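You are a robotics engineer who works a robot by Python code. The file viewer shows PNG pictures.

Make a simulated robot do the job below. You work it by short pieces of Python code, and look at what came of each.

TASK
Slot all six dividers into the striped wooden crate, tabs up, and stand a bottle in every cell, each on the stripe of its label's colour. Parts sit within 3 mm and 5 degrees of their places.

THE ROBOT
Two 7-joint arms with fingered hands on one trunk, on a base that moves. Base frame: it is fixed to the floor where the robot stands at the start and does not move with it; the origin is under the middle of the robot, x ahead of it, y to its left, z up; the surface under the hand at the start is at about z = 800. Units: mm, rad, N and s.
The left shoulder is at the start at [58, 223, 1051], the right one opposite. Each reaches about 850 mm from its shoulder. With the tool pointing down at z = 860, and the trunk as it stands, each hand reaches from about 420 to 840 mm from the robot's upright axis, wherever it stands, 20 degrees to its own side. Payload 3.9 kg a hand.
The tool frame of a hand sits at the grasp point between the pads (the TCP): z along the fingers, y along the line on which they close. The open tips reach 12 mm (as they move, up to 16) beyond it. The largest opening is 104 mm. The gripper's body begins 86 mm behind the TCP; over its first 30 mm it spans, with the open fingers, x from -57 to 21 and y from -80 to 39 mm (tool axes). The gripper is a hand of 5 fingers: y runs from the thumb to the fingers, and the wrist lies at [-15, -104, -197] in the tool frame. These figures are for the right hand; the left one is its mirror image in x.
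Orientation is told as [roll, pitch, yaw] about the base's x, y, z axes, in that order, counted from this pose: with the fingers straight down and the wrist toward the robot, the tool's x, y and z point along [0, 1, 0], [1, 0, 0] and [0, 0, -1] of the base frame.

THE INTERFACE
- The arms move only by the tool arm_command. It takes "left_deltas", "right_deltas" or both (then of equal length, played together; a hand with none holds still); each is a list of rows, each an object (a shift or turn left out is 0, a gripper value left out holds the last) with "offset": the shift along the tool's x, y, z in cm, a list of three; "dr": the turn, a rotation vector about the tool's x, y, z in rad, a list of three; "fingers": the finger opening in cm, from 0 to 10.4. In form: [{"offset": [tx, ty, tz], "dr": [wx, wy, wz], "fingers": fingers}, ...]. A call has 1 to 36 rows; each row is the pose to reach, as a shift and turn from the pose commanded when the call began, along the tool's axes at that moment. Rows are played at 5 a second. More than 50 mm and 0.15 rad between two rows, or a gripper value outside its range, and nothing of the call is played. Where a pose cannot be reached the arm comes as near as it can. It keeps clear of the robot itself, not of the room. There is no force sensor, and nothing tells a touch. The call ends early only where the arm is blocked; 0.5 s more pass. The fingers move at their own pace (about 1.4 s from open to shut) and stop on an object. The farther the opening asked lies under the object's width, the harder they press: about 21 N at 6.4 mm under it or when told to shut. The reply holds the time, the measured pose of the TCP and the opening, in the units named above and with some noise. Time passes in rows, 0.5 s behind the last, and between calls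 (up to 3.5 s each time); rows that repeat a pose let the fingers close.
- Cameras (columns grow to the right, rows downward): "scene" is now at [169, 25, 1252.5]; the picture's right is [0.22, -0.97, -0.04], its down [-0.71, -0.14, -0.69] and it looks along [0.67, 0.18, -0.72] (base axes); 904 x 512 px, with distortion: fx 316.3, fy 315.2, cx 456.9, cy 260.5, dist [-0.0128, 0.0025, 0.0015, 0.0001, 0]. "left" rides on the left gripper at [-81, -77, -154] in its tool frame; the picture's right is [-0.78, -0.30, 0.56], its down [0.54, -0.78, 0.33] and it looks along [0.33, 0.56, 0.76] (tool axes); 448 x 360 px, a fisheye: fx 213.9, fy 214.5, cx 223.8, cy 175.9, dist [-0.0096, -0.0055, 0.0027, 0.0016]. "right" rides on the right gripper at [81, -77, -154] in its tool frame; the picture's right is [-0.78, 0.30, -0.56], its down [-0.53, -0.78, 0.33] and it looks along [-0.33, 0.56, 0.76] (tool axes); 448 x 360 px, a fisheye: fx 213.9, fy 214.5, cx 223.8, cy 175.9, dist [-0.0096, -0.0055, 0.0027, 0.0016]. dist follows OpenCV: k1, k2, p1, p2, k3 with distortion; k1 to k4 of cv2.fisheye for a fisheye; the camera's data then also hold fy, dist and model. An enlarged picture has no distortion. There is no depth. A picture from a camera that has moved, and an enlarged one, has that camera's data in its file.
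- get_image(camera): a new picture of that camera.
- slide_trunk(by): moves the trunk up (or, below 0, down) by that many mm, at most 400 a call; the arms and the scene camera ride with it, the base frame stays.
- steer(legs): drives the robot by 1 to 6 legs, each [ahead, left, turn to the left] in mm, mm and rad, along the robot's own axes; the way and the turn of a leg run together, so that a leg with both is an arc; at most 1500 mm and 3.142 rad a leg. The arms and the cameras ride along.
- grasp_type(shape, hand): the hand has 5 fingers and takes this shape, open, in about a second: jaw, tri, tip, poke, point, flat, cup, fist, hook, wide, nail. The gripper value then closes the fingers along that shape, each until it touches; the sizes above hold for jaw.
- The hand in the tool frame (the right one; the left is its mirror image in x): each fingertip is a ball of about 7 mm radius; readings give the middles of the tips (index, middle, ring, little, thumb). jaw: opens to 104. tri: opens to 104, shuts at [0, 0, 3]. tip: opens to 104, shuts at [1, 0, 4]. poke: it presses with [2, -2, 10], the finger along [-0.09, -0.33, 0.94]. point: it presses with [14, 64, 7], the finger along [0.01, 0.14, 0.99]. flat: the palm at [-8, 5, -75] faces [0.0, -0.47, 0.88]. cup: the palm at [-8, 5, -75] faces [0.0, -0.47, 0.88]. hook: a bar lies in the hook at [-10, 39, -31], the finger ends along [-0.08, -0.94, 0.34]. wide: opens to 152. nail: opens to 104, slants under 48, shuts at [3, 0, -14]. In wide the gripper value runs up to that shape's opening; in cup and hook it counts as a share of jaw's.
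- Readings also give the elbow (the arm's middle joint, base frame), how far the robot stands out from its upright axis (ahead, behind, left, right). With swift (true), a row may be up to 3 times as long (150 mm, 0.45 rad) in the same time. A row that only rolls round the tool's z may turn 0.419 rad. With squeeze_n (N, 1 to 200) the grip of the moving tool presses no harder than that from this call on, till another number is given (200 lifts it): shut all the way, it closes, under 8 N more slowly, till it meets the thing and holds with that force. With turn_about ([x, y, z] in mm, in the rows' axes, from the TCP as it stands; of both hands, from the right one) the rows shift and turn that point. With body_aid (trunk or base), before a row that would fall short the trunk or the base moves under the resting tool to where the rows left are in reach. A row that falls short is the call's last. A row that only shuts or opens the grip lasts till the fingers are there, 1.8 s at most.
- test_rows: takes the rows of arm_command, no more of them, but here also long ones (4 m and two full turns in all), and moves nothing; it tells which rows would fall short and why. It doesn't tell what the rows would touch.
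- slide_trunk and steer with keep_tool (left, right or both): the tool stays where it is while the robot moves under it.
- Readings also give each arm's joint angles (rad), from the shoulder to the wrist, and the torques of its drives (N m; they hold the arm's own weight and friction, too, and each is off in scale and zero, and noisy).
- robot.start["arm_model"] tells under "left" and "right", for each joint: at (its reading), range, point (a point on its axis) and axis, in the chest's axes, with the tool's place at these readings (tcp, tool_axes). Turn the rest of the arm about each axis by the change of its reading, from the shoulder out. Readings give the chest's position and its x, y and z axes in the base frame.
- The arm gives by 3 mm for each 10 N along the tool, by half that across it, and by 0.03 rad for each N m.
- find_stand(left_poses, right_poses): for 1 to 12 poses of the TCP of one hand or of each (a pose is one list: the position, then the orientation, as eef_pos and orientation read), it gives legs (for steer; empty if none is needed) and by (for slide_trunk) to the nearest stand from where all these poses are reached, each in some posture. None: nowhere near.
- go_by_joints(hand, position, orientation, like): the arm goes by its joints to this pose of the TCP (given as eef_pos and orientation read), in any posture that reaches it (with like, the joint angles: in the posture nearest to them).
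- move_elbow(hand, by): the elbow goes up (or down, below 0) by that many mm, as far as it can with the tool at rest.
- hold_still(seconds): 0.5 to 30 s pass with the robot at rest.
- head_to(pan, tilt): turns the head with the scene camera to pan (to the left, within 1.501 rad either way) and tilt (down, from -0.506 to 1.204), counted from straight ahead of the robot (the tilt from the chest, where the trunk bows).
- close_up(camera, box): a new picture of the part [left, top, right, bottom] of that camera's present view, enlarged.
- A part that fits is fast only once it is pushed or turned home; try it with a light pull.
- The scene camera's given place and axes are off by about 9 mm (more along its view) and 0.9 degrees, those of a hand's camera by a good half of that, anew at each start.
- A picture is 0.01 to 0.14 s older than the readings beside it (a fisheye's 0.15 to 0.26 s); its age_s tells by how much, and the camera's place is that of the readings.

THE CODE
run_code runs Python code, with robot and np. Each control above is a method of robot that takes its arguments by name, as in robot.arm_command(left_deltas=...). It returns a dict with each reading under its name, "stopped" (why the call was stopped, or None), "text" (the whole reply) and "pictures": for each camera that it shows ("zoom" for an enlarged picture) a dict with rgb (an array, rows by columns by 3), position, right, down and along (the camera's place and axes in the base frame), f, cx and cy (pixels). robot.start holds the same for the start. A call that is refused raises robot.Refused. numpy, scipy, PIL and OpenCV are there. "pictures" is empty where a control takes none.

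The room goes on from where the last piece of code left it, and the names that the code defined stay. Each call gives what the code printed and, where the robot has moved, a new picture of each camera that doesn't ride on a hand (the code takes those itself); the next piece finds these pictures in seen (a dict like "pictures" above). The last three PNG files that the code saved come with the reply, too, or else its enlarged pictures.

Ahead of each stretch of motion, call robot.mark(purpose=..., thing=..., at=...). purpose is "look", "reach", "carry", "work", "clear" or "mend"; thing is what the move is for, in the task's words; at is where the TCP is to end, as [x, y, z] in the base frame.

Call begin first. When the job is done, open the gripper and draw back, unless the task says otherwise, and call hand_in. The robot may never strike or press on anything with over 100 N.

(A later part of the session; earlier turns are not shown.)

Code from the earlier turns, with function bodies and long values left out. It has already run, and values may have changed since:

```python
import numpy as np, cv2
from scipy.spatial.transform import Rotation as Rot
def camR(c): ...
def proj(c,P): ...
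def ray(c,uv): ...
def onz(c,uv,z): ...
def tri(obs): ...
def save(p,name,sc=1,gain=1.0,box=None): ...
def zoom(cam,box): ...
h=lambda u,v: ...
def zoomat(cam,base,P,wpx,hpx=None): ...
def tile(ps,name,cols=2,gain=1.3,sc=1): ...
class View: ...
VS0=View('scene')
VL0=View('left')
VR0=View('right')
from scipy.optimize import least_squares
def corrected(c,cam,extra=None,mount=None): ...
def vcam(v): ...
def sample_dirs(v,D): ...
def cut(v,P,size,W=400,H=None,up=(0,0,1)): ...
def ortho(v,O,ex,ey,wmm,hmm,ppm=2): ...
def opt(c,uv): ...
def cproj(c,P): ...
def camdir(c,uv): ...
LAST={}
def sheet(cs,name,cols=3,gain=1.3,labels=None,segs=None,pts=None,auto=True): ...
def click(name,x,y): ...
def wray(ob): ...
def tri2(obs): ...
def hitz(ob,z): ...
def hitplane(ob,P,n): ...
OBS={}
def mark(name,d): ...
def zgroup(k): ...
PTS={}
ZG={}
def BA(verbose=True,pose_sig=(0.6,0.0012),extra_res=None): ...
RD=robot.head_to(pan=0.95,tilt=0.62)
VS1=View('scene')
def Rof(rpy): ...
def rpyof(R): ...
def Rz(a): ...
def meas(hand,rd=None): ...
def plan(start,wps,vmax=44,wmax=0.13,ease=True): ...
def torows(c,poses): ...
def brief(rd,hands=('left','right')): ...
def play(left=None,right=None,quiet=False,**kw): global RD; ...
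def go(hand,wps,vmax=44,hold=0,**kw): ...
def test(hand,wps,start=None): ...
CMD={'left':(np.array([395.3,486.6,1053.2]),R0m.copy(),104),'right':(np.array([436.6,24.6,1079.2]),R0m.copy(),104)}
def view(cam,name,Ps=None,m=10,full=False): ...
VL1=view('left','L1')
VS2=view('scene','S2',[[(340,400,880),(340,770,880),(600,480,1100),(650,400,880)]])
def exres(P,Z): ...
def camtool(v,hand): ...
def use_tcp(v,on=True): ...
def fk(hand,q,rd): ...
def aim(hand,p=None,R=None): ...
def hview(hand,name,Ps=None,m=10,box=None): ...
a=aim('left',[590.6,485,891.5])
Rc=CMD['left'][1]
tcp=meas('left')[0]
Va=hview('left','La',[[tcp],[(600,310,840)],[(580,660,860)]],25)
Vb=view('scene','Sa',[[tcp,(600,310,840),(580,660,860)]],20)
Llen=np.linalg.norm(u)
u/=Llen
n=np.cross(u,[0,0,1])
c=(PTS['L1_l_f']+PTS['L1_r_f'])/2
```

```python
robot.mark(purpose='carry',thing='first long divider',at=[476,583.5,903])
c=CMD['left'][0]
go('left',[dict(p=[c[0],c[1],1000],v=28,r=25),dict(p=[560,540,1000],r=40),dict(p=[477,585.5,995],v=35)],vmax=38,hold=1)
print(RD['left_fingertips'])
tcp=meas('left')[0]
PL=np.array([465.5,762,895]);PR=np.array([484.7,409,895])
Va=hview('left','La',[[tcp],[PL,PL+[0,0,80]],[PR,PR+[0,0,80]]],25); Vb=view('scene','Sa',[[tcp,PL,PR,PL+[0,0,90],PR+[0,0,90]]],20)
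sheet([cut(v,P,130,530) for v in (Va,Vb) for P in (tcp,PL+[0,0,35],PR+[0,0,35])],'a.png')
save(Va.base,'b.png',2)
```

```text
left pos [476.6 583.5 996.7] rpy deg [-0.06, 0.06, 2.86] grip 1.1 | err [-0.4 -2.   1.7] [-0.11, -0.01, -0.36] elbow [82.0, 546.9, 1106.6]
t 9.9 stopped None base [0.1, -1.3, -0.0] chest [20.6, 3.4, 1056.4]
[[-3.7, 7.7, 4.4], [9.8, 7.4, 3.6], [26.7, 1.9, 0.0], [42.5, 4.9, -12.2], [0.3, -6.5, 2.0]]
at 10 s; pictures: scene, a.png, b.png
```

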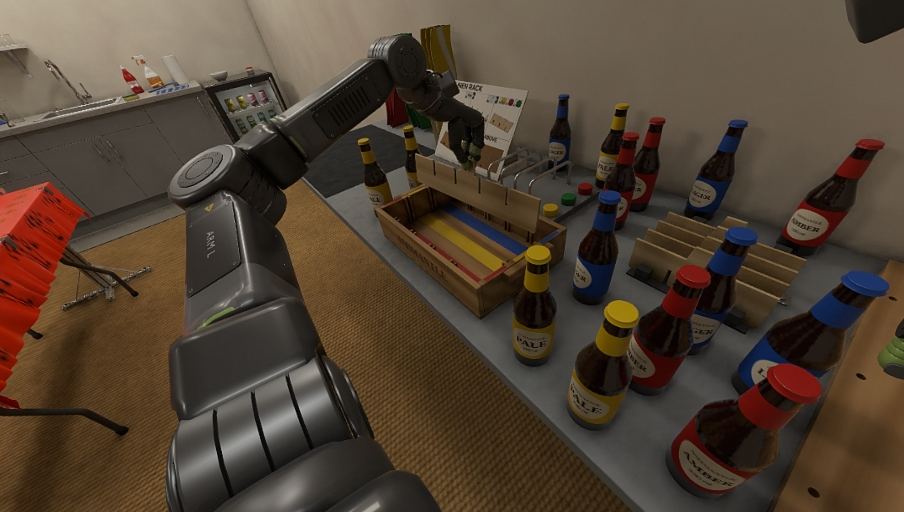

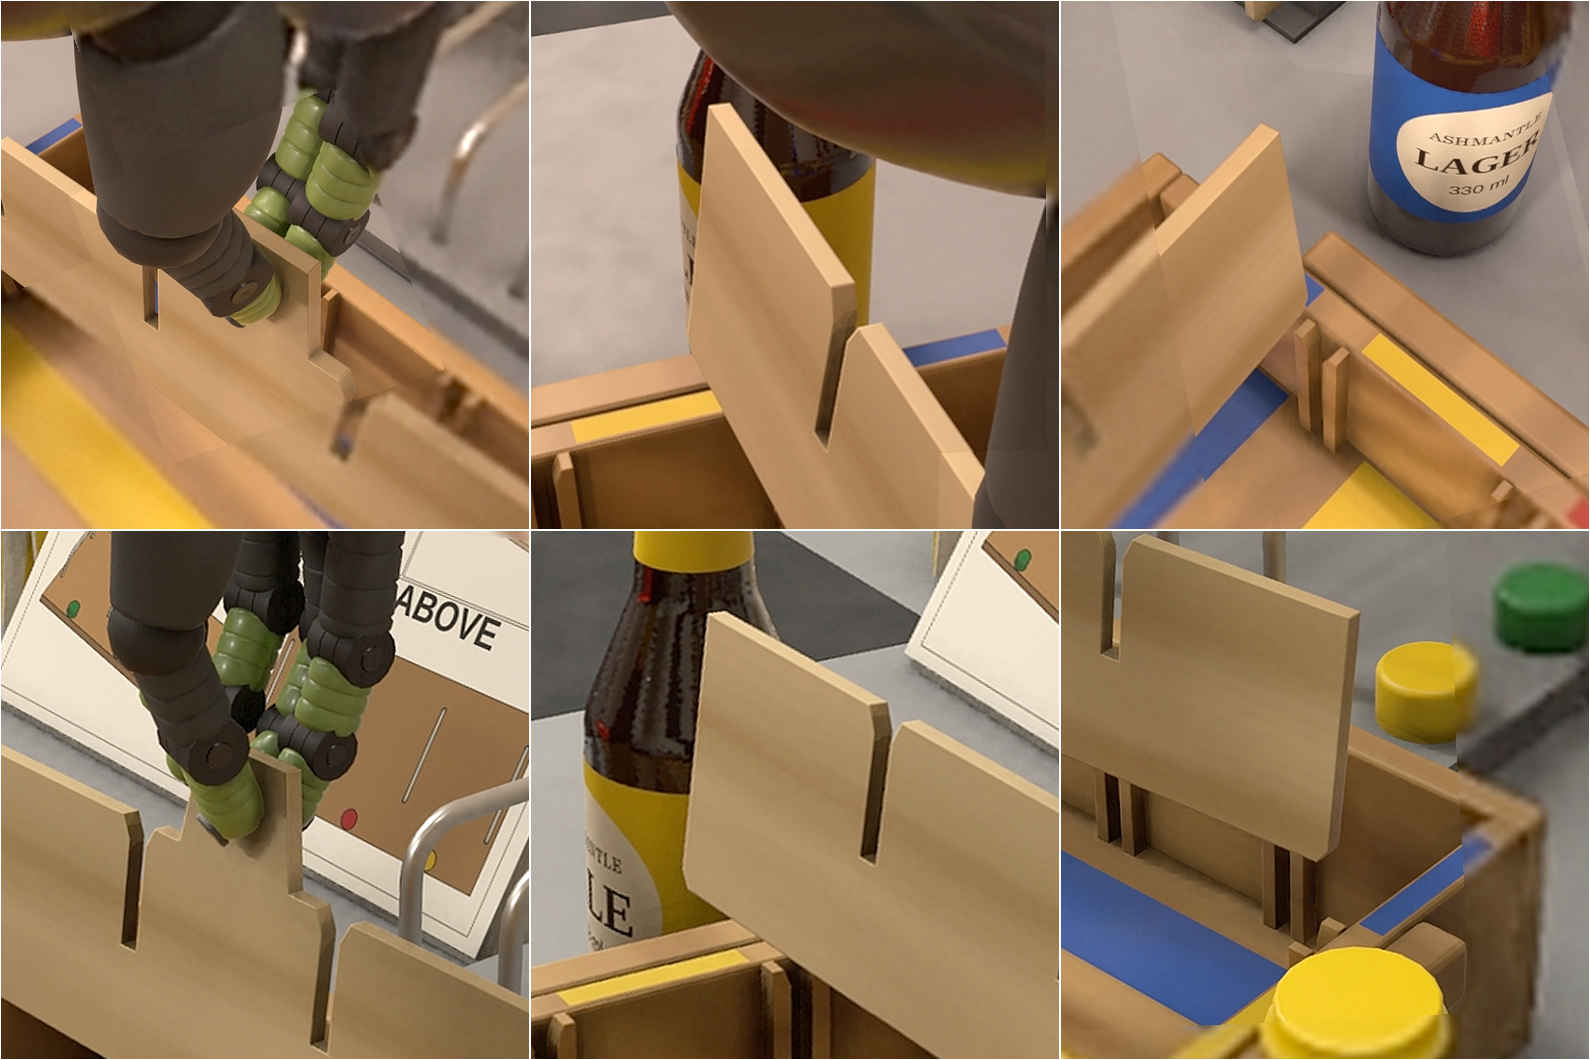

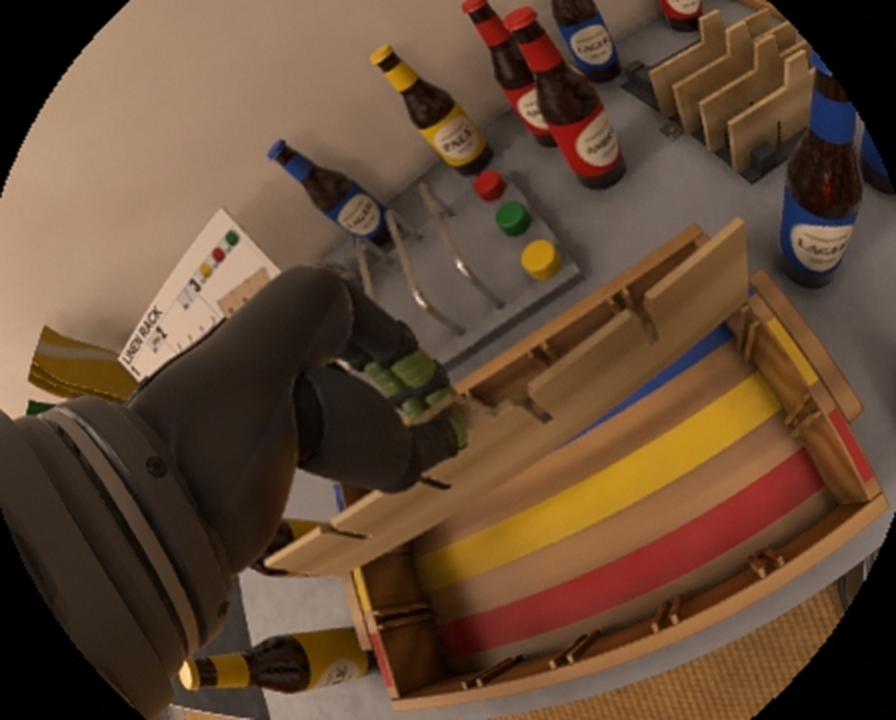

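```python
Va.name='L2';Vb.name='S3';VL2=Va;VS3=Vb
mark('a.png',{'cr_Ry_bo':[(1375,333)],'cr_Ry_bi':[(1362,349)],'cr_Ry_fo':[(1520,448)],'cr_Ry_fi':[(1505,465)],'cr_Ly_fi':[(577,443),(568,1006)],'cr_Ly_bi':[(756,961)],'cr_Rb_fi':[(1363,923)],'cr_Rb_fo':[(1381,933)],'cr_Lb_bi':[(1005,347)]})
BA(False,extra_res=exres)
print(VL2.extra,VS3.extra)
def fitpose(name,cl,p0,R0_,verbose=True,prior=None):
    obs=[(np.array(m,float),wray(click(name,*xy) if not isinstance(xy[0],View) else xy)) for m,l in cl for xy in l]
    def res(x):
        R=Rot.from_rotvec(x[3:]).as_matrix()@R0_; out=[]
        for m,(o,d) in obs: q=x[:3]+R@m-o; out.append(q-d*(q@d))
        if prior is not None: out.append(prior(x[:3],R))
        return np.concatenate(out)
    s=least_squares(res,np.r_[p0,0,0,0],loss='soft_l1',f_scale=.5,x_scale=[1,1,1,.01,.01,.01])
    r=np.linalg.norm(res(s.x)[:3*len(obs)].reshape(-1,3),axis=1)
    R=Rot.from_rotvec(s.x[3:]).as_matrix()@R0_
    sd=np.sqrt(np.diag(np.linalg.inv(s.jac.T@s.jac)))*.3
    if verbose: print('fit p',s.x[:3],'rpy',np.degrees(Rot.from_matrix(R).as_euler('xyz')).round(2).tolist(),'sd',sd[:3],np.degrees(sd[3:]).round(2).tolist(),'res',r.round(1).tolist())
    return s.x[:3],R
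A=176.3;F=-2.5;B=2.5
cl=[((F,A,0),[(709,106),(709,617)]),((B,A,0),[(729,103)]),((F,111.8,0),[(834,288),(868,709)]),((F,99.8,0),[(863,328),(903,728)]),((F,102.8,-36),[(826,452),(874,864)]),
((F,A,-66),[(689,335),(686,886)]),((F,-A,0),[(1279,133),(1348,621)]),((B,-A,0),[(1261,124),(1360,611)]),((F,-A,-66),[(1307,303),(1328,849)]),
((F,-15,30),[(307,269),(287,773)]),((F,-20,0),[(308,359),(288,894)]),((F,32.2,-36),[(158,330),(134,950)]),((F,-38.2,-36),[(325,1053)]),((F,-108.8,-36),[(1119,661)])]
po,Ro=fitpose('a.png',cl,[476,585,978],Rz(.05))
for m in [(0,A,-70),(0,-A,-70)]: print(po+Ro@np.array(m))
# crate frame from rim stripes
def crate_fit(P=None):
    P=P or PTS
    ks=[k for k in P if k.startswith('cr_')]
    def mod(k,x):
        sgn=1 if k[3]=='L' else -1; row={'r':-1,'y':0,'b':1}[k[4]]
        return np.array([row*x[3]+(x[4] if k[6]=='b' else -x[4]),sgn*(x[5] if k[7]=='i' else x[6])])
    def res(x): return np.concatenate([x[:2]+Rz(x[2])[:2,:2]@mod(k,x)-P[k][:2] for k in ks])
    s=least_squares(res,[440,583,.05,70.5,25,180,188],loss='soft_l1',f_scale=.4)
    print('crate',s.x[:2],np.degrees(s.x[2]).round(2),s.x[3:].round(2).tolist(),'maxres',np.abs(s.fun).max().round(2)); return s.x
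CR=crate_fit()
```

```text
rms 0.42 bad [('cr_Rb_bi', 'S0', np.float64(1.1)), ('D4_l', 'S1', np.float64(1.2)), ('D3_tl', 'L0', np.float64(1.9)), ('L1_botc_f', 'R0', np.float64(1.2)), ('L1_botc_f', 'L1', np.float64(1.8))]
scene [-1.6 -1.6 -6.3] [0.22, -0.01, -1.29] sd [1.  1.1 1.3] [0.05, 0.09, 0.09]
left [ 0.4  5.5 -7.7] [0.25, 0.38, -0.25] sd [1.  1.  1.3] [0.09, 0.08, 0.1]
right [ 0.1 -0.4  4.1] [-0.19, 0.12, 0.13] sd [1.2 1.1 1.2] [0.1, 0.09, 0.11]
{'board': np.float64(820.0), 'cap': np.float64(1015.2), 'dtab': np.float64(905.6), 'dtop': np.float64(876.4), 'knob': np.float64(837.6), 'ltab': np.float64(901.8), 'rim': np.float64(886.3)}
[-0.6  0.8 -0.6 -0.  -0.  -0. ] [-0.1  0.1  0.1  0.  -0.   0. ]
fit p [471.9 587.1 977.7] rpy [1.22, 6.53, 8.69] sd [0.1 0.2 0.2] [0.06, 0.23, 0.05] res [0.5, 1.1, 0.5, 1.0, 1.5, 1.3, 1.3, 0.6, 1.3, 0.2, 3.8, 0.6, 1.0, 0.5, 0.4, 1.1, 1.2, 0.9, 0.5, 0.6, 0.5, 0.7, 1.3, 0.8, 0.5]
[437.6 761.6 911.8]
[490.1 413.  904.4]
crate [439.2 583.1] 3.06 [70.53, 24.97, 179.84, 187.31] maxres 1.15
at 10 s; pictures: none, as the robot has not moved
```

```python
def outline_long():
    o=[(-A,0),(-A,-66),(-A+3,-70),(A-3,-70),(A,-66),(A,0)]
    for s in (105.8,35.2,None,-35.2,-105.8):
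        if s is None: o+=[(20,0),(15,30),(-15,30),(-20,0)]
        else: o+=[(s+6,0),(s+3,-4),(s+3,-36),(s-3,-36),(s-3,-4),(s-6,0)]
    return o
def segs_of(o,p,R,face=F,col=(0,255,255)):
    W=[p+R@np.array([face,u,w]) for u,w in o]
    return [(W[i],W[(i+1)%len(W)],col) for i in range(len(W))]
cs=LAST['a.png'][0]
sheet(cs,'a.png',segs=segs_of(outline_long(),po,Ro))
```

```text
at 10 s; pictures: a.png
```

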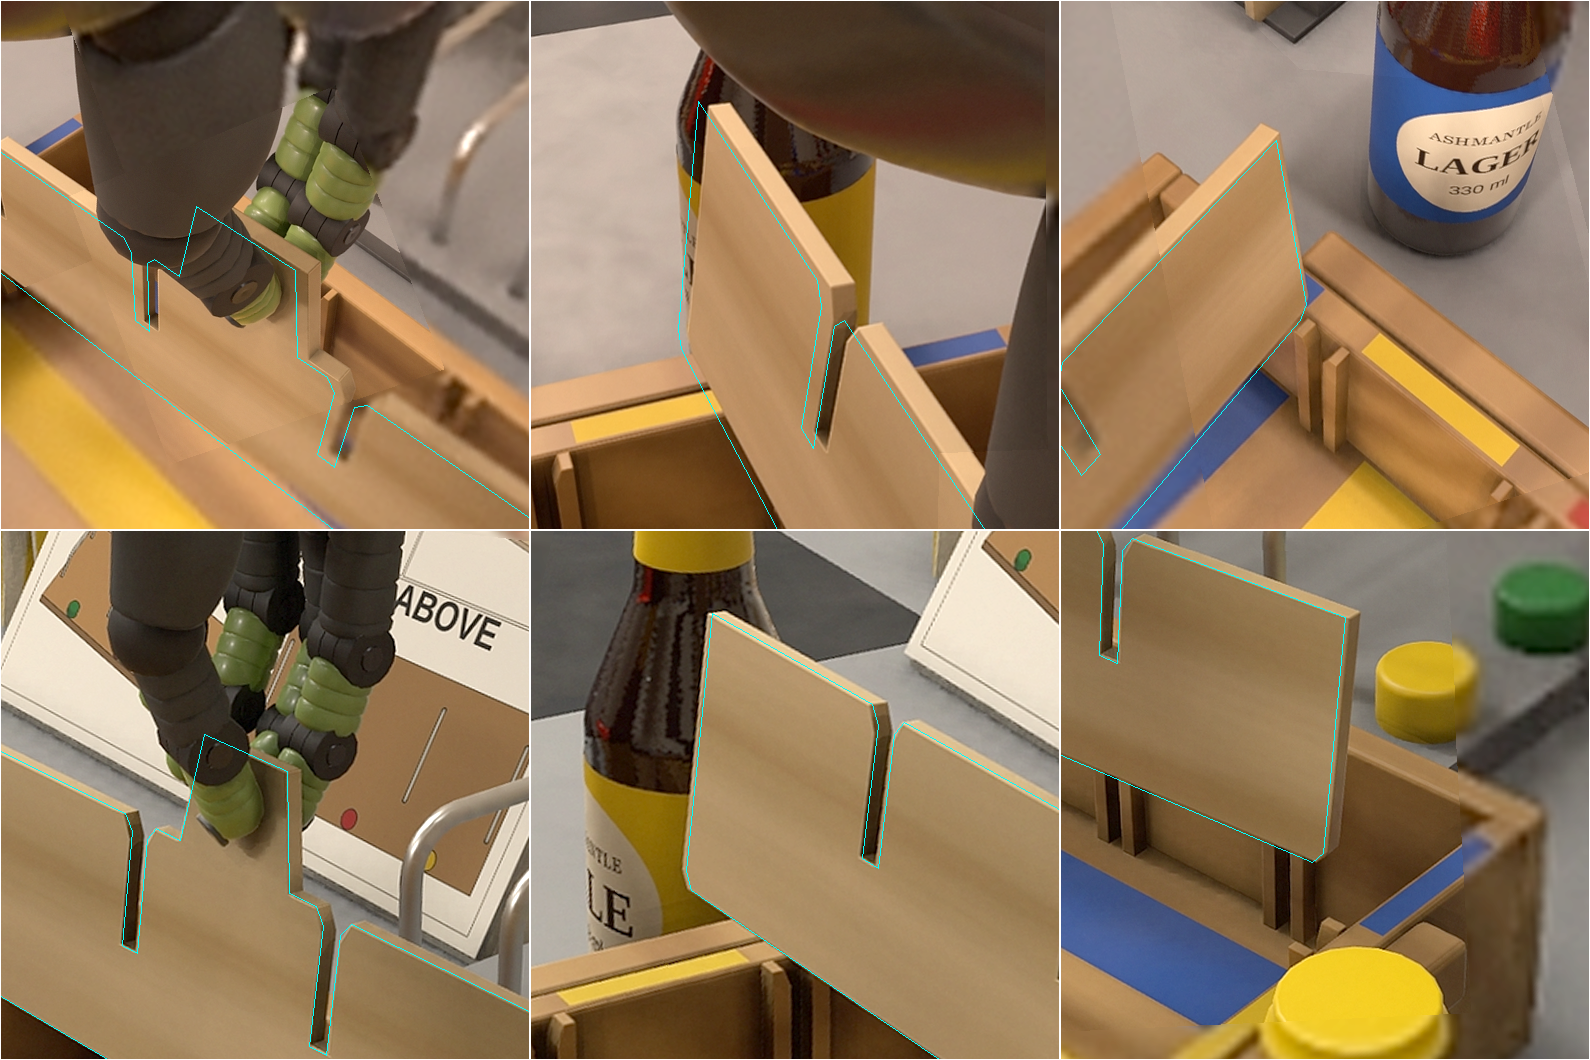

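```python
Vc=hview('left','L2b',[[tcp,tcp+[0,0,-60]],[PL,PL+[0,0,80]],[PR,PR+[0,0,80],PR+[-100,0,0]],[(365,760,886)],[(380,400,886)]],20); Vd=view('scene','S3b',[[tcp,PL,PR,PL+[0,0,90],PR+[0,0,90],(340,760,886),(350,390,886)]],20)
print(Vc.pos_given,Va.pos_given,Vd.base['position'],Vb.base['position'])
Vc.extra=Va.extra.copy();Vd.extra=Vb.extra.copy()
a1=cut(Va,PL+[0,0,35],130,530);a2=cut(Vc,PL+[0,0,35],130,530);b1=cut(Vb,PL+[0,0,35],130,530);b2=cut(Vd,PL+[0,0,35],130,530)
d=lambda a,b:dict(rgb=np.dstack([a['rgb'][...,0],b['rgb'][...,0],b['rgb'][...,0]]))
sheet([d(a1,a2),d(b1,b2)],'b.png')
sheet([cut(v,P,s,400) for v in (Vc,Vd) for P,s in (((380,762,886),120),((385,398,886),110),((450,400,886),110),((520,404,886),100))],'c.png',cols=4)
```

```text
[ 402.9  498.7 1151.2] [ 402.9  498.7 1151.2] [ 132.9   83.1 1261.3] [ 132.9   83.1 1261.3]
at 10 s; pictures: b.png, c.png
```

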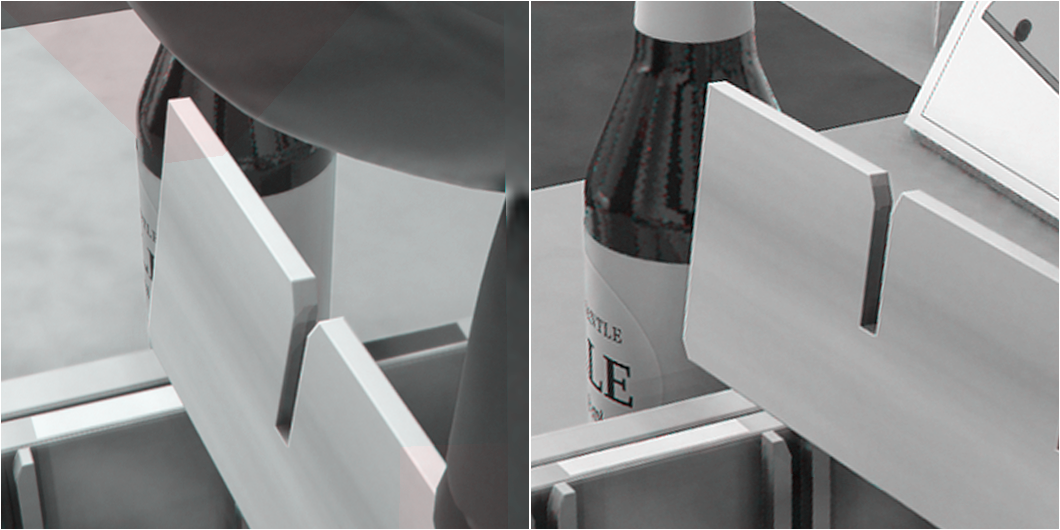

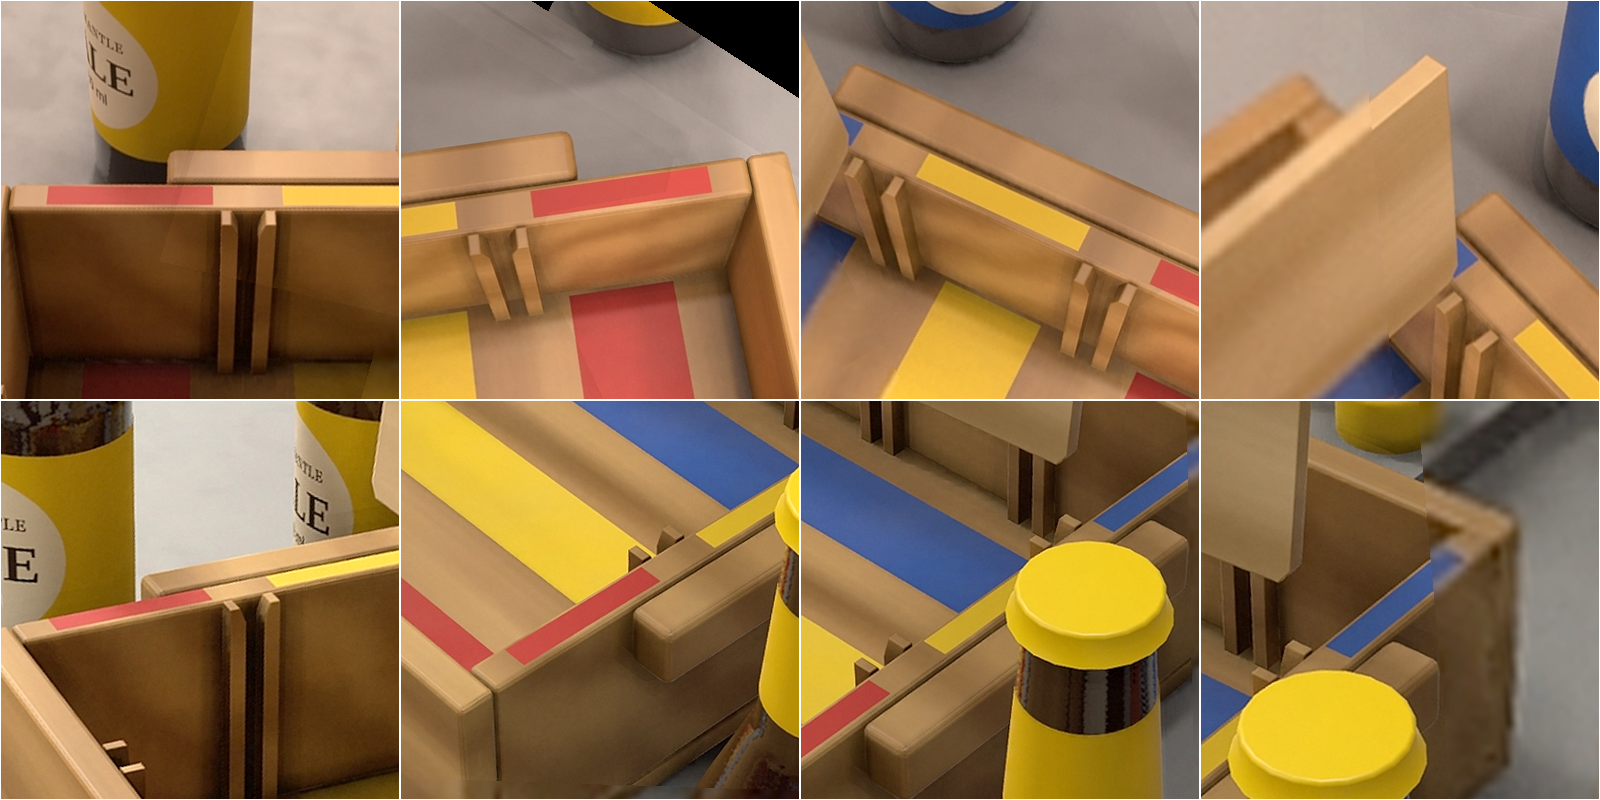

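```python
VL2.tiles+=Vc.tiles;VS3.tiles+=Vd.tiles
for c in LAST['c.png'][0]: c['view']=VL2 if c['view'] is Vc else VS3
OBS['cr_Lb_bi']=[o for o in OBS['cr_Lb_bi'] if o[0] is not VL2]
mark('c.png',{'cr_Lr_fi':[(46,204),(55,630)],'cr_Lr_fo':[(49,187),(49,619)],'cr_Lr_bi':[(213,205),(215,599)],'cr_Lr_bo':[(212,187),(205,591)],'cr_Ly_fi':[(283,205),(276,588)],'cr_Ly_fo':[(283,187),(267,579)],
'cr_Rr_bi':[(533,217),(641,565)],'cr_Rr_bo':[(531,191),(660,580)],'cr_Rr_fi':[(712,192),(506,649)],'cr_Rr_fo':[(707,166),(522,665)],'cr_Ry_fi':[(458,227),(695,533)],'cr_Ry_fo':[(455,202),(714,546)],'Y1':[(1090,589)],
'fl_Rr_b':[(569,296)],'fl_Rr_f':[(673,281)]})
for m,l in cl:
    if len(l)==2: mark('a.png',{'H1_%g_%g_%g'%m:l})
BA(False,extra_res=exres); CR=crate_fit()
print([ (v.name,v.extra[:3].round(1).tolist(),np.degrees(v.extra[3:]).round(2).tolist()) for v in (VL0,VL1,VL2,VS0,VS1,VS2,VS3)])
for k in PTS:
    if k.startswith('H1'): print(k,PTS[k],tri2(OBS[k])[1])
po,Ro=fitpose('a.png',cl,[476,585,978],Rz(.05))
```

```text
rms 0.45 bad [('cr_Rb_bi', 'S0', np.float64(1.1)), ('D4_l', 'S1', np.float64(1.2)), ('D3_tl', 'L0', np.float64(1.9)), ('L1_botc_f', 'R0', np.float64(1.2)), ('L1_botc_f', 'L1', np.float64(1.9)), ('H1_-2.5_176.3_-66', 'S3', np.float64(2.0)), ('H1_-2.5_-176.3_-66', 'S3', np.float64(2.2))]
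scene [-1.4 -1.5 -6.5] [0.22, -0.02, -1.26] sd [1.  1.1 1.3] [0.05, 0.09, 0.09]
left [ 0.1  5.7 -8.1] [0.29, 0.46, -0.23] sd [1.1 1.  1.3] [0.08, 0.07, 0.1]
right [ 0.2 -0.1  4. ] [-0.21, 0.11, 0.14] sd [1.2 1.1 1.2] [0.1, 0.09, 0.11]
{'board': np.float64(820.1), 'cap': np.float64(1015.2), 'dtab': np.float64(905.8), 'dtop': np.float64(876.5), 'knob': np.float64(837.8), 'ltab': np.float64(901.9), 'rim': np.float64(886.4)}
crate [439.1 583. ] 3.02 [70.6, 24.96, 179.92, 187.34] maxres 0.95
[('L0', [0.3, 0.1, -0.3], [-0.03, 0.03, 0.03]), ('L1', [0.6, -1.1, 1.4], [0.1, -0.0, -0.01]), ('L2', [-1.2, 1.3, -0.9], [-0.04, -0.01, -0.04]), ('S0', [-0.9, 0.0, -0.1], [-0.02, 0.0, -0.03]), ('S1', [0.1, -0.0, 0.0], [0.01, 0.01, -0.03]), ('S2', [0.2, -0.0, 0.0], [0.01, 0.03, 0.0]), ('S3', [0.3, -0.0, 0.0], [0.01, -0.04, 0.04])]
H1_-2.5_176.3_0 [444.1 764.6 980. ] [0.3 0.3]
H1_-2.5_111.8_0 [454.5 700.7 977.6] [0.3 0.3]
H1_-2.5_99.8_0 [456.7 688.6 977.2] [0.2 0.2]
H1_-2.5_102.8_-36 [450.1 689.1 945.2] [0.2 0.2]
H1_-2.5_176.3_-66 [437.2 768.5 909.6] [1.2 1.2]
H1_-2.5_-176.3_0 [495.8 411.3 973.8] [0.2 0.2]
H1_2.5_-176.3_0 [500.5 412.3 973.7] [0.2 0.2]
H1_-2.5_-176.3_-66 [487.  413.  909.4] [1.3 1.3]
H1_-2.5_-15_30 [ 476.6  573.1 1006.4] [0.2 0.2]
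H1_-2.5_-20_0 [472.6 567.  977.5] [0.1 0.1]
H1_-2.5_32.2_-36 [460.7 619.1 943.8] [0.3 0.3]
fit p [471.9 586.9 978. ] rpy [1.28, 6.54, 8.72] sd [0.1 0.2 0.2] [0.06, 0.21, 0.05] res [0.5, 1.1, 0.6, 0.7, 1.4, 1.0, 1.4, 0.8, 1.0, 0.2, 3.9, 0.7, 1.1, 0.7, 0.7, 1.3, 1.4, 0.9, 0.5, 0.1, 0.3, 0.8, 1.0, 0.5, 0.6]
at 10 s; pictures: none, as the robot has not moved
```

```python
def crate_pt(a,b,z): 
    q=CR[:2]+Rz(CR[2])[:2,:2]@np.array([a,b]); return np.array([q[0],q[1],z])
def hand_for(hand,po,Ro,pt,Rt):
    p,R=meas(hand); D=Rt@Ro.T
    return pt+D@(p-po),D@R
def in_hand(hand,po,Ro):
    p,R=meas(hand); return R.T@(po-p),R.T@Ro
def from_hand(hand,rel):
    p,R=meas(hand); return p+R@rel[0],R@rel[1]
REL=in_hand('left',po,Ro)
pt=crate_pt(35.3,0,963);Rt=Rz(CR[2])
ph,Rh=hand_for('left',po,Ro,pt,Rt);print(ph,np.degrees(rpyof(Rh)))
go('left',[dict(**aim('left',ph,Rh))],vmax=8,hold=1)
print(RD['left_fingertips'])
po,Ro=from_hand('left',REL)
PL=crate_pt(35.3,177,890);PR=crate_pt(35.3,-177,890)
def look_long(hand,tag,row):
    PL=crate_pt(row,177,890);PR=crate_pt(row,-177,890);tcp=meas(hand)[0]
    Va=hview(hand,hand[0].upper()+tag,[[PL+[0,0,-20],PL+[0,0,80]],[PR+[0,0,-20],PR+[0,0,80]]],18); Vb=view('scene','S'+tag,[[PL,PL+[0,0,90]],[PR,PR+[0,0,90]]],15)
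    return Va,Vb,PL,PR
Va,Vb,PL,PR=look_long('left','4',35.3)
Va.extra=VL2.extra.copy();Vb.extra=VS3.extra.copy()
cs=[cut(v,P+[0,0,28],110,600) for v in (Va,Vb) for P in (PL,PR)]
sheet(cs,'a.png',cols=2)
```

```text
[476.5 581.3 982.2] [-0.7 -6.6 -2.7]
left pos [475.7 581.8 981.3] rpy deg [-0.63, -6.47, -2.18] grip 1.1 | err [-1.2 -1.5  0.8] [-0.03, 0.1, 0.19] elbow [77.0, 551.8, 1049.0]
t 10.6 stopped None base [0.1, -1.3, -0.0] chest [18.6, 2.4, 1057.1]
[[-3.7, 7.7, 4.4], [9.8, 7.4, 3.6], [26.7, 1.9, 0.0], [42.5, 4.9, -12.2], [0.3, -6.5, 2.0]]
at 11 s; pictures: scene, a.png
```

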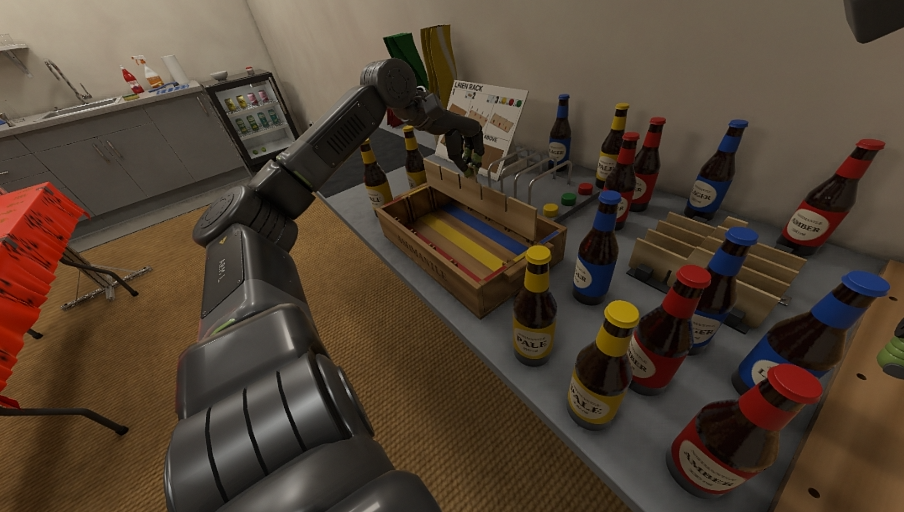

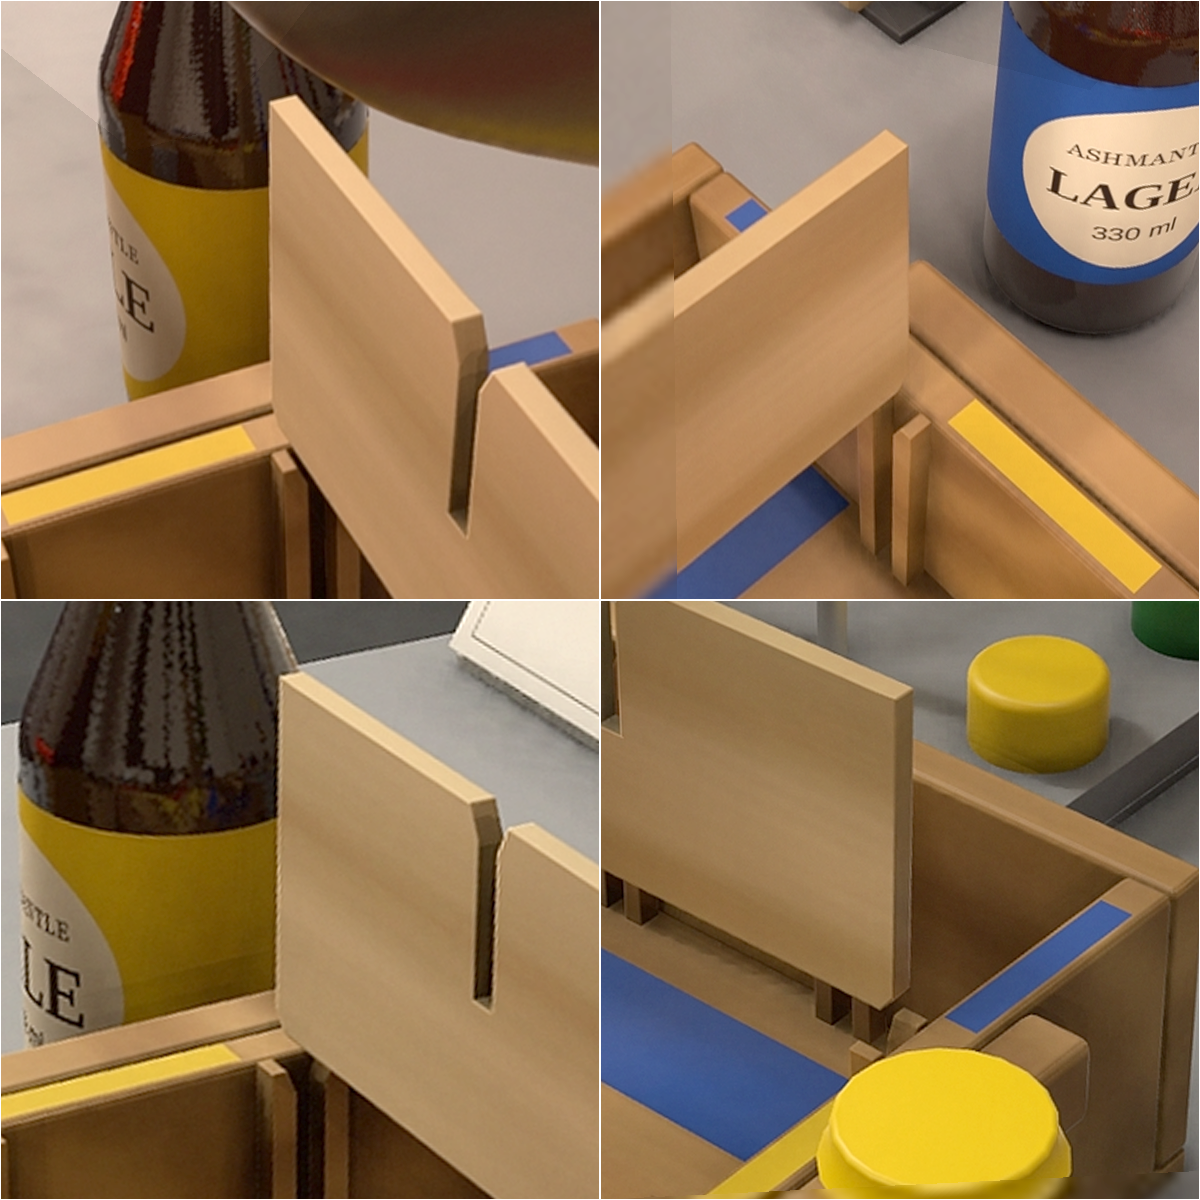

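```python
def crm(k):
    sgn=1 if k[0]=='L' else -1; row={'r':-1,'y':0,'b':1}[k[1]]
    return crate_pt(row*CR[3]+(CR[4] if k[3]=='b' else -CR[4]),sgn*(CR[5] if k[4]=='i' else CR[6]),ZG['rim'])
def fitjoint(name,cl,st,p0,R0_,sig=(1.2,.002),verbose=True,prior=None):
    ob=[(np.array(m,float),click(name,*xy)) for m,l in cl for xy in l]
    sb=[(crm(k) if isinstance(k,str) else np.array(k,float),click(name,*xy)) for k,l in st for xy in l]
    vs=[]
    for _,o in ob+sb:
        if not any(o[0] is v for v in vs): vs.append(o[0])
    def res(x):
        R=Rot.from_rotvec(x[3:6]).as_matrix()@R0_
        cams=[corrected(v.base,v.cam,x[6+6*i:12+6*i]) for i,v in enumerate(vs)]; Rs=[camR(c) for c in cams]
        out=[]
        for P,o in [(x[:3]+R@m,o) for m,o in ob]+sb:
            i=[j for j,v in enumerate(vs) if v is o[0]][0]
            d=Rs[i].T@o[1]; q=P-cams[i]['position']; out.append((q-d*(q@d))/.3)
        for i in range(len(vs)): out.append(x[6+6*i:12+6*i]/np.r_[[sig[0]]*3,[sig[1]]*3])
        if prior is not None: out.append(prior(x[:3],R))
        return np.concatenate(out)
    s=least_squares(res,np.r_[p0,0,0,0,np.zeros(6*len(vs))],loss='soft_l1',f_scale=1.5,x_scale=[1,1,1,.003,.003,.003]*(1+len(vs)))
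    r=.3*np.linalg.norm(res(s.x)[:3*(len(ob)+len(sb))].reshape(-1,3),axis=1)
    R=Rot.from_rotvec(s.x[3:6]).as_matrix()@R0_; sd=np.sqrt(np.diag(np.linalg.inv(s.jac.T@s.jac)))
    for i,v in enumerate(vs): v.extra=s.x[6+6*i:12+6*i]
    if verbose:
        print('fit p',s.x[:3],'rpy',np.degrees(Rot.from_matrix(R).as_euler('xyz')).round(2).tolist(),'sd',sd[:3],np.degrees(sd[3:6]).round(2).tolist())
        print(' res obj',r[:len(ob)].round(1).tolist(),'static',r[len(ob):].round(1).tolist())
        print(' views',[(v.name,v.extra[:3].round(1).tolist(),np.degrees(v.extra[3:]).round(2).tolist()) for v in vs])
    return s.x[:3],R
def in_crate(P):
    return np.r_[Rz(-CR[2])[:2,:2]@(P[:2]-CR[:2]),P[2]-ZG['rim']]
SD=-34
cl=[((F,A,0),[(269,100),(281,677)]),((B,A,0),[(295,95)]),((F,111.8,0),[(453,322),(469,803)]),((F,99.8,0),[(492,371),(509,829)]),((F,102.8,SD),[(467,537),(490,1011)]),
((F,A,-66),[(273,412),(276,1018)]),((F,-A,0),[(908,146),(895,699)]),((B,-A,0),[(887,129),(913,689)]),((F,-A,-66),[(909,372),(892,995)]),((F,-108.8,SD),[(621,737)])]
st=[('Ly_bi',[(256,449),(241,1057)]),('Ly_bo',[(240,425),(226,1044)]),('Ly_fi',[(11,526)]),('Lb_bi',[(572,351)]),('Lb_bo',[(555,331)]),('Ry_bo',[(974,400)]),('Ry_bi',[(947,421)]),('Ry_fo',[(1162,570)]),('Ry_fi',[(1133,593)]),
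('Rb_bi',[(724,216),(1103,901)]),('Rb_bo',[(751,199),(1132,915)]),('Rb_fi',[(945,1016)]),('Rb_fo',[(974,1033)])]
print('pred',po,np.degrees(Rot.from_matrix(Ro).as_euler('xyz')))
po,Ro=fitjoint('a.png',cl,st,po,Ro)
for m in [(0,A,-70),(0,-A,-70),(0,A,0),(0,-A,0)]: print(in_crate(po+Ro@np.array(m)))
```

```text
pred [473.5 585.4 962.1] [0.1 0.1 3.6]
fit p [472.9 583.7 964.2] rpy [0.23, 0.78, 3.91] sd [0.2 0.2 0.3] [0.08, 0.25, 0.06]
 res obj [1.6, 0.7, 1.5, 0.6, 0.1, 0.6, 0.3, 0.2, 0.7, 1.1, 1.7, 0.2, 0.3, 0.1, 0.5, 0.3, 0.5, 1.6] static [0.8, 1.8, 0.6, 1.0, 1.6, 0.2, 0.4, 0.3, 0.1, 0.5, 0.5, 0.1, 0.3, 0.3, 0.2, 0.5, 0.3]
 views [('L4', [-0.4, -3.7, -2.2], [-0.89, -0.29, 0.15]), ('S4', [-0.5, -0.3, -3.2], [-0.02, -0.01, -0.07])]
[ 30.1 175.4   8.5]
[  35.6 -177.1    7.1]
[ 31.  175.1  78.5]
[  36.5 -177.4   77.1]
at 11 s; pictures: none, as the robot has not moved
```

```python
old=(Va,Vb)
RD=robot.hold_still(seconds=0.5); brief(RD,['left']); print(RD['left_fingertips'])
Va,Vb,PL,PR=look_long('left','5',35.3)
for v in old: v.extra=np.zeros(6)
cs=[cut(v,P+[0,0,28],110,600) for v in (Va,Vb) for P in (PL,PR)]
cs0=[cut(v,P+[0,0,28],110,600) for v in old for P in (PL,PR)]
sheet([d(a,b) for a,b in zip(cs0,cs)],'b.png',cols=2)
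sheet(cs,'a.png',cols=2)
```

```text
left pos [475.6 581.4 981.5] rpy deg [-0.8, -6.42, -2.06] grip 1.4 | err [-1.3 -1.9  1. ] [-0.2, 0.16, 0.29] elbow [77.0, 551.8, 1049.0]
t 11.1 stopped None base [0.1, -1.3, -0.0] chest [18.6, 2.1, 1057.1]
[[-3.7, 7.7, 4.4], [9.8, 7.4, 3.6], [26.7, 1.9, 0.0], [42.5, 4.9, -12.2], [0.3, -6.5, 2.0]]
at 11 s; pictures: scene, b.png, a.png
```

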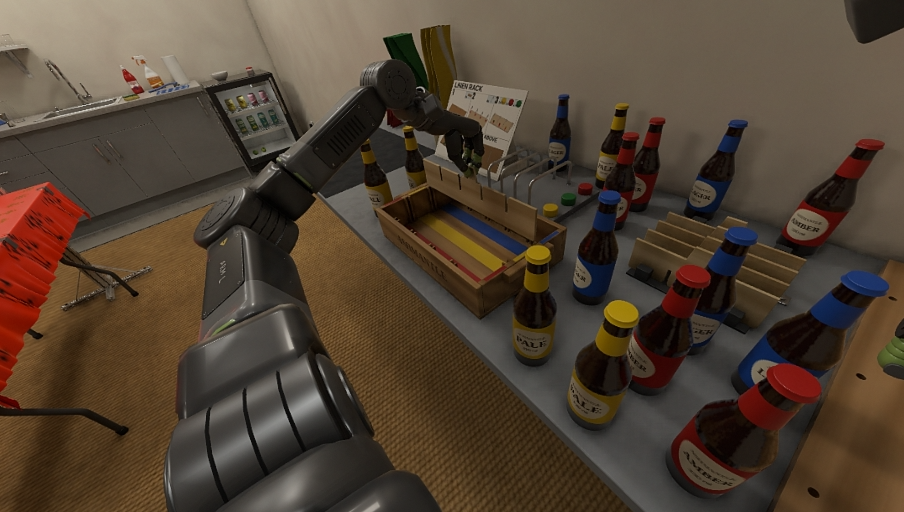

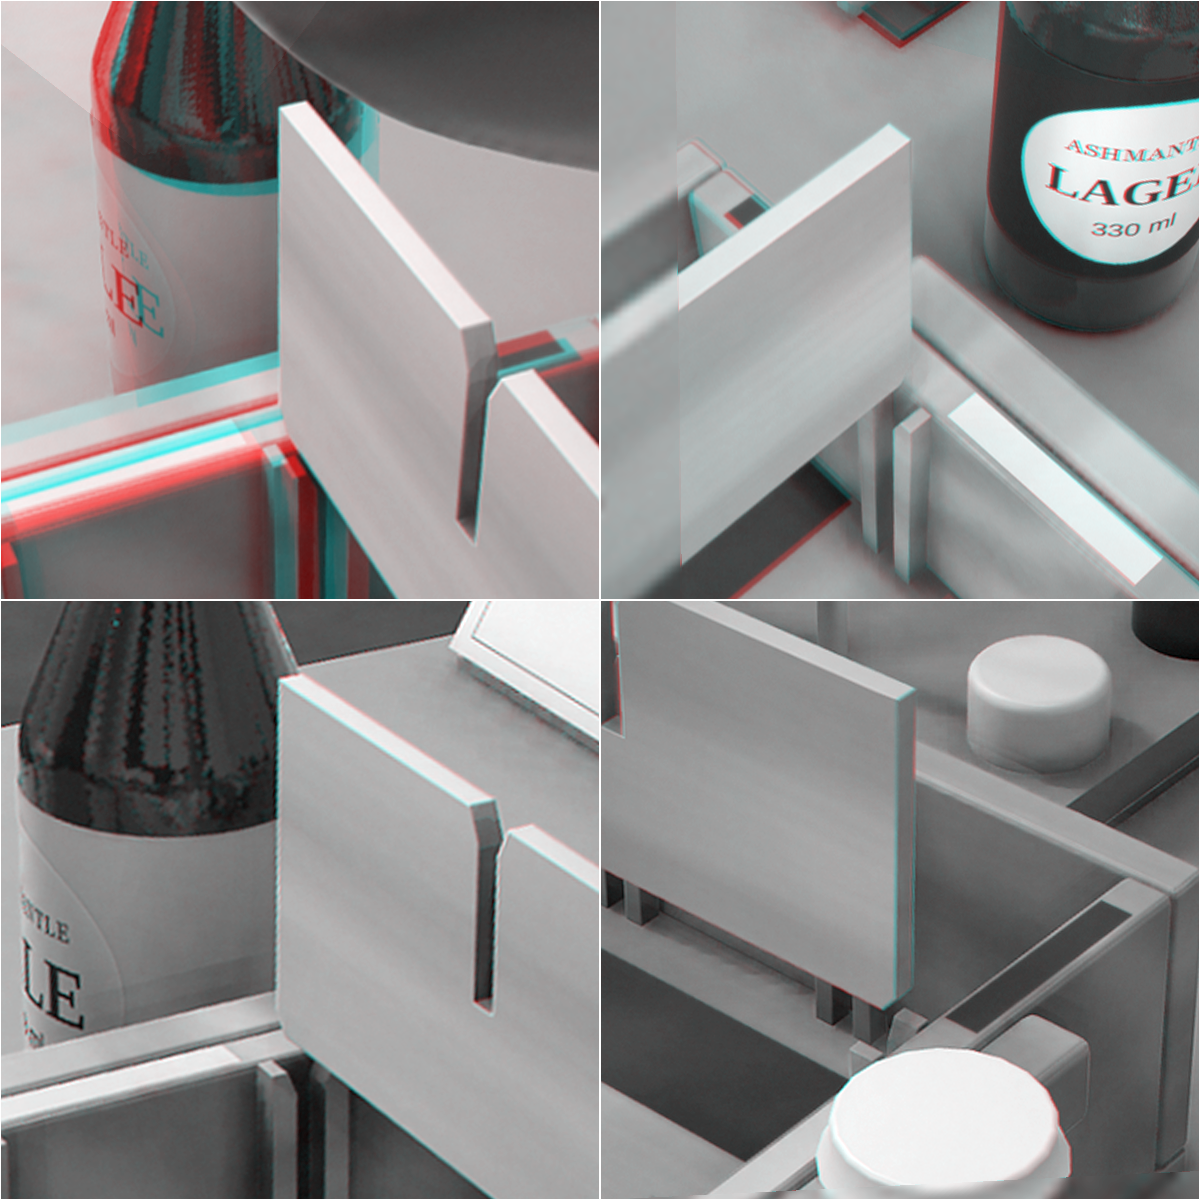

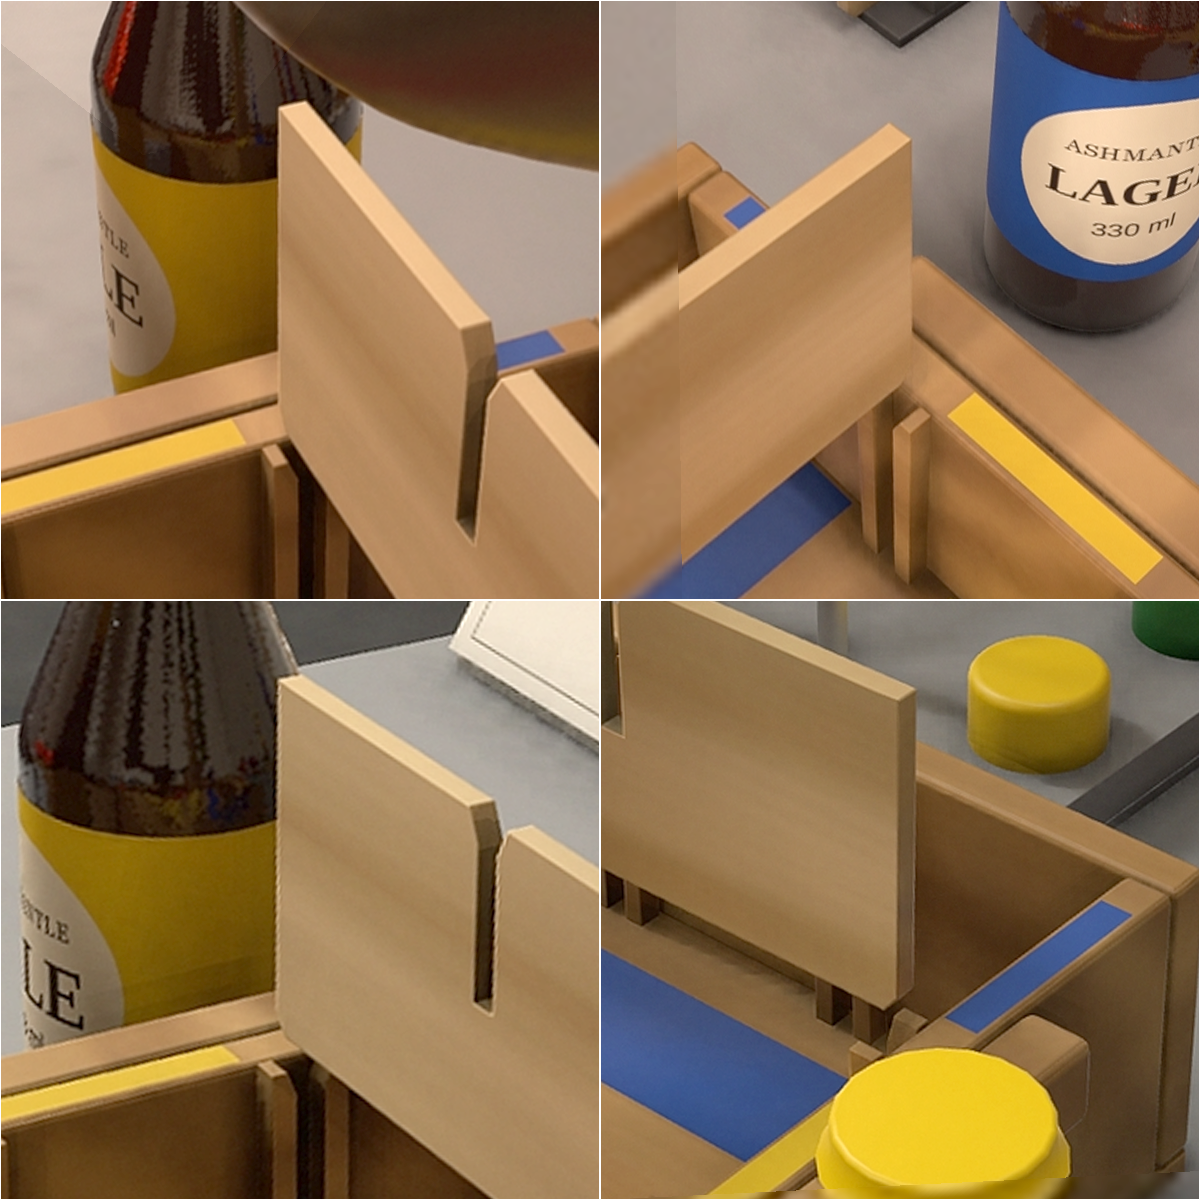

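```python
VL5,VS5=Va,Vb
VL2.loose=3;VL1.loose=2
st=[('Ly_bi',[(246,443),(241,1059)]),('Ly_bo',[(231,420),(226,1045)]),('Lb_bi',[(564,351)]),('Lb_bo',[(547,330)]),('Ry_bo',[(974,393)]),('Ry_bi',[(947,414)]),('Ry_fo',[(1163,559)]),('Ry_fi',[(1136,583)]),
('Rb_bi',[(723,214),(1103,901)]),('Rb_bo',[(751,196),(1133,915)]),('Rb_fi',[(946,1016)]),('Rb_fo',[(975,1033)])]
cl=[((F,A,0),[(279,106),(280,680)]),((B,A,0),[(305,101)]),((F,111.8,0),[(462,328),(468,806)]),((F,99.8,0),[(502,378),(509,832)]),((F,102.8,SD),[(475,545),(491,1015)]),
((F,A,-66),[(281,418),(276,1021)]),((F,-A,0),[(912,141),(898,701)]),((B,-A,0),[(890,123),(917,690)]),((F,-A,-66),[(912,365),(896,996)]),((F,-108.8,SD),[(623,738)])]
mark('a.png',{'cr_'+k:l for k,l in st})
for m,l in cl:
    if len(l)==2 and m[2]==0: mark('a.png',{'H2_%g_%g_%g'%m:l})
for k in list(OBS):
    if k.startswith('H1') and k.endswith('-66') or k=='L1_botc_f': del OBS[k]
BA(False,extra_res=exres); CR=crate_fit()
print([ (v.name,v.extra[:3].round(1).tolist(),np.degrees(v.extra[3:]).round(2).tolist()) for v in (VL0,VL1,VL2,VL5,VS0,VS1,VS2,VS3,VS5)])
for k in PTS:
    if k.startswith('H2'): print(k,in_crate(PTS[k]))
po,Ro=fitjoint('a.png',cl,st,po,Ro)
for m in [(0,A,-70),(0,-A,-70),(0,A,0),(0,-A,0)]: print(in_crate(po+Ro@np.array(m)))
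```

```text
rms 0.38 bad [('cr_Rb_bi', 'S0', np.float64(1.1)), ('D4_l', 'S1', np.float64(1.2)), ('D3_tl', 'L0', np.float64(1.9))]
scene [-1.3 -1.5 -7. ] [0.21, -0.03, -1.3] sd [0.9 1.  1.2] [0.05, 0.09, 0.09]
left [-0.4  5.7 -8.1] [0.27, 0.42, -0.21] sd [1.1 1.  1.2] [0.08, 0.08, 0.1]
right [ 0.6 -0.3  4.2] [-0.18, 0.12, 0.12] sd [1.2 1.1 1.2] [0.1, 0.09, 0.11]
{'board': np.float64(819.0), 'cap': np.float64(1014.9), 'dtab': np.float64(905.1), 'dtop': np.float64(875.8), 'knob': np.float64(836.9), 'ltab': np.float64(901.2), 'rim': np.float64(885.7)}
crate [439.4 583.8] 3.04 [70.78, 25.01, 180.27, 187.7] maxres 0.5
[('L0', [0.5, 0.2, -0.2], [-0.03, 0.05, -0.02]), ('L1', [0.8, -1.2, 2.0], [0.12, 0.01, -0.06]), ('L2', [-1.5, 1.8, -0.6], [0.01, 0.05, -0.13]), ('L5', [-0.6, 0.0, -0.2], [0.01, -0.04, 0.04]), ('S0', [-0.5, 0.0, -0.1], [-0.01, 0.0, -0.02]), ('S1', [0.0, 0.1, -0.1], [0.0, -0.0, -0.01]), ('S2', [0.2, -0.0, 0.0], [0.0, 0.02, 0.0]), ('S3', [0.1, 0.1, -0.1], [0.01, -0.04, 0.03]), ('S5', [0.1, -0.2, 0.2], [-0.0, 0.02, -0.01])]
H2_-2.5_176.3_0 [ 31.8 178.   75.9]
H2_-2.5_111.8_0 [ 32.2 112.   76. ]
H2_-2.5_99.8_0 [32.3 99.7 76. ]
H2_-2.5_-176.3_0 [  34.1 -178.3   76.3]
H2_2.5_-176.3_0 [  39.3 -178.4   76.2]
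fit p [473.8 583.6 962.8] rpy [0.14, 0.49, 3.7] sd [0.2 0.2 0.2] [0.07, 0.22, 0.05]
 res obj [0.8, 0.2, 0.6, 0.6, 0.4, 0.5, 0.1, 0.3, 0.8, 1.7, 1.3, 0.3, 0.0, 0.1, 0.2, 0.2, 0.8, 1.3] static [0.2, 0.6, 0.3, 0.7, 0.3, 0.1, 0.1, 0.2, 0.2, 0.2, 0.1, 0.2, 0.4, 0.2, 0.4, 0.2]
 views [('L5', [-0.1, 0.2, -0.5], [0.05, -0.13, 0.02]), ('S5', [-0.2, -0.4, 0.1], [-0.0, 0.02, 0.02])]
[ 31.8 174.4   7.5]
[  35.8 -178.2    6.6]
[ 32.4 174.2  77.5]
[  36.4 -178.4   76.6]
at 11 s; pictures: none, as the robot has not moved
```

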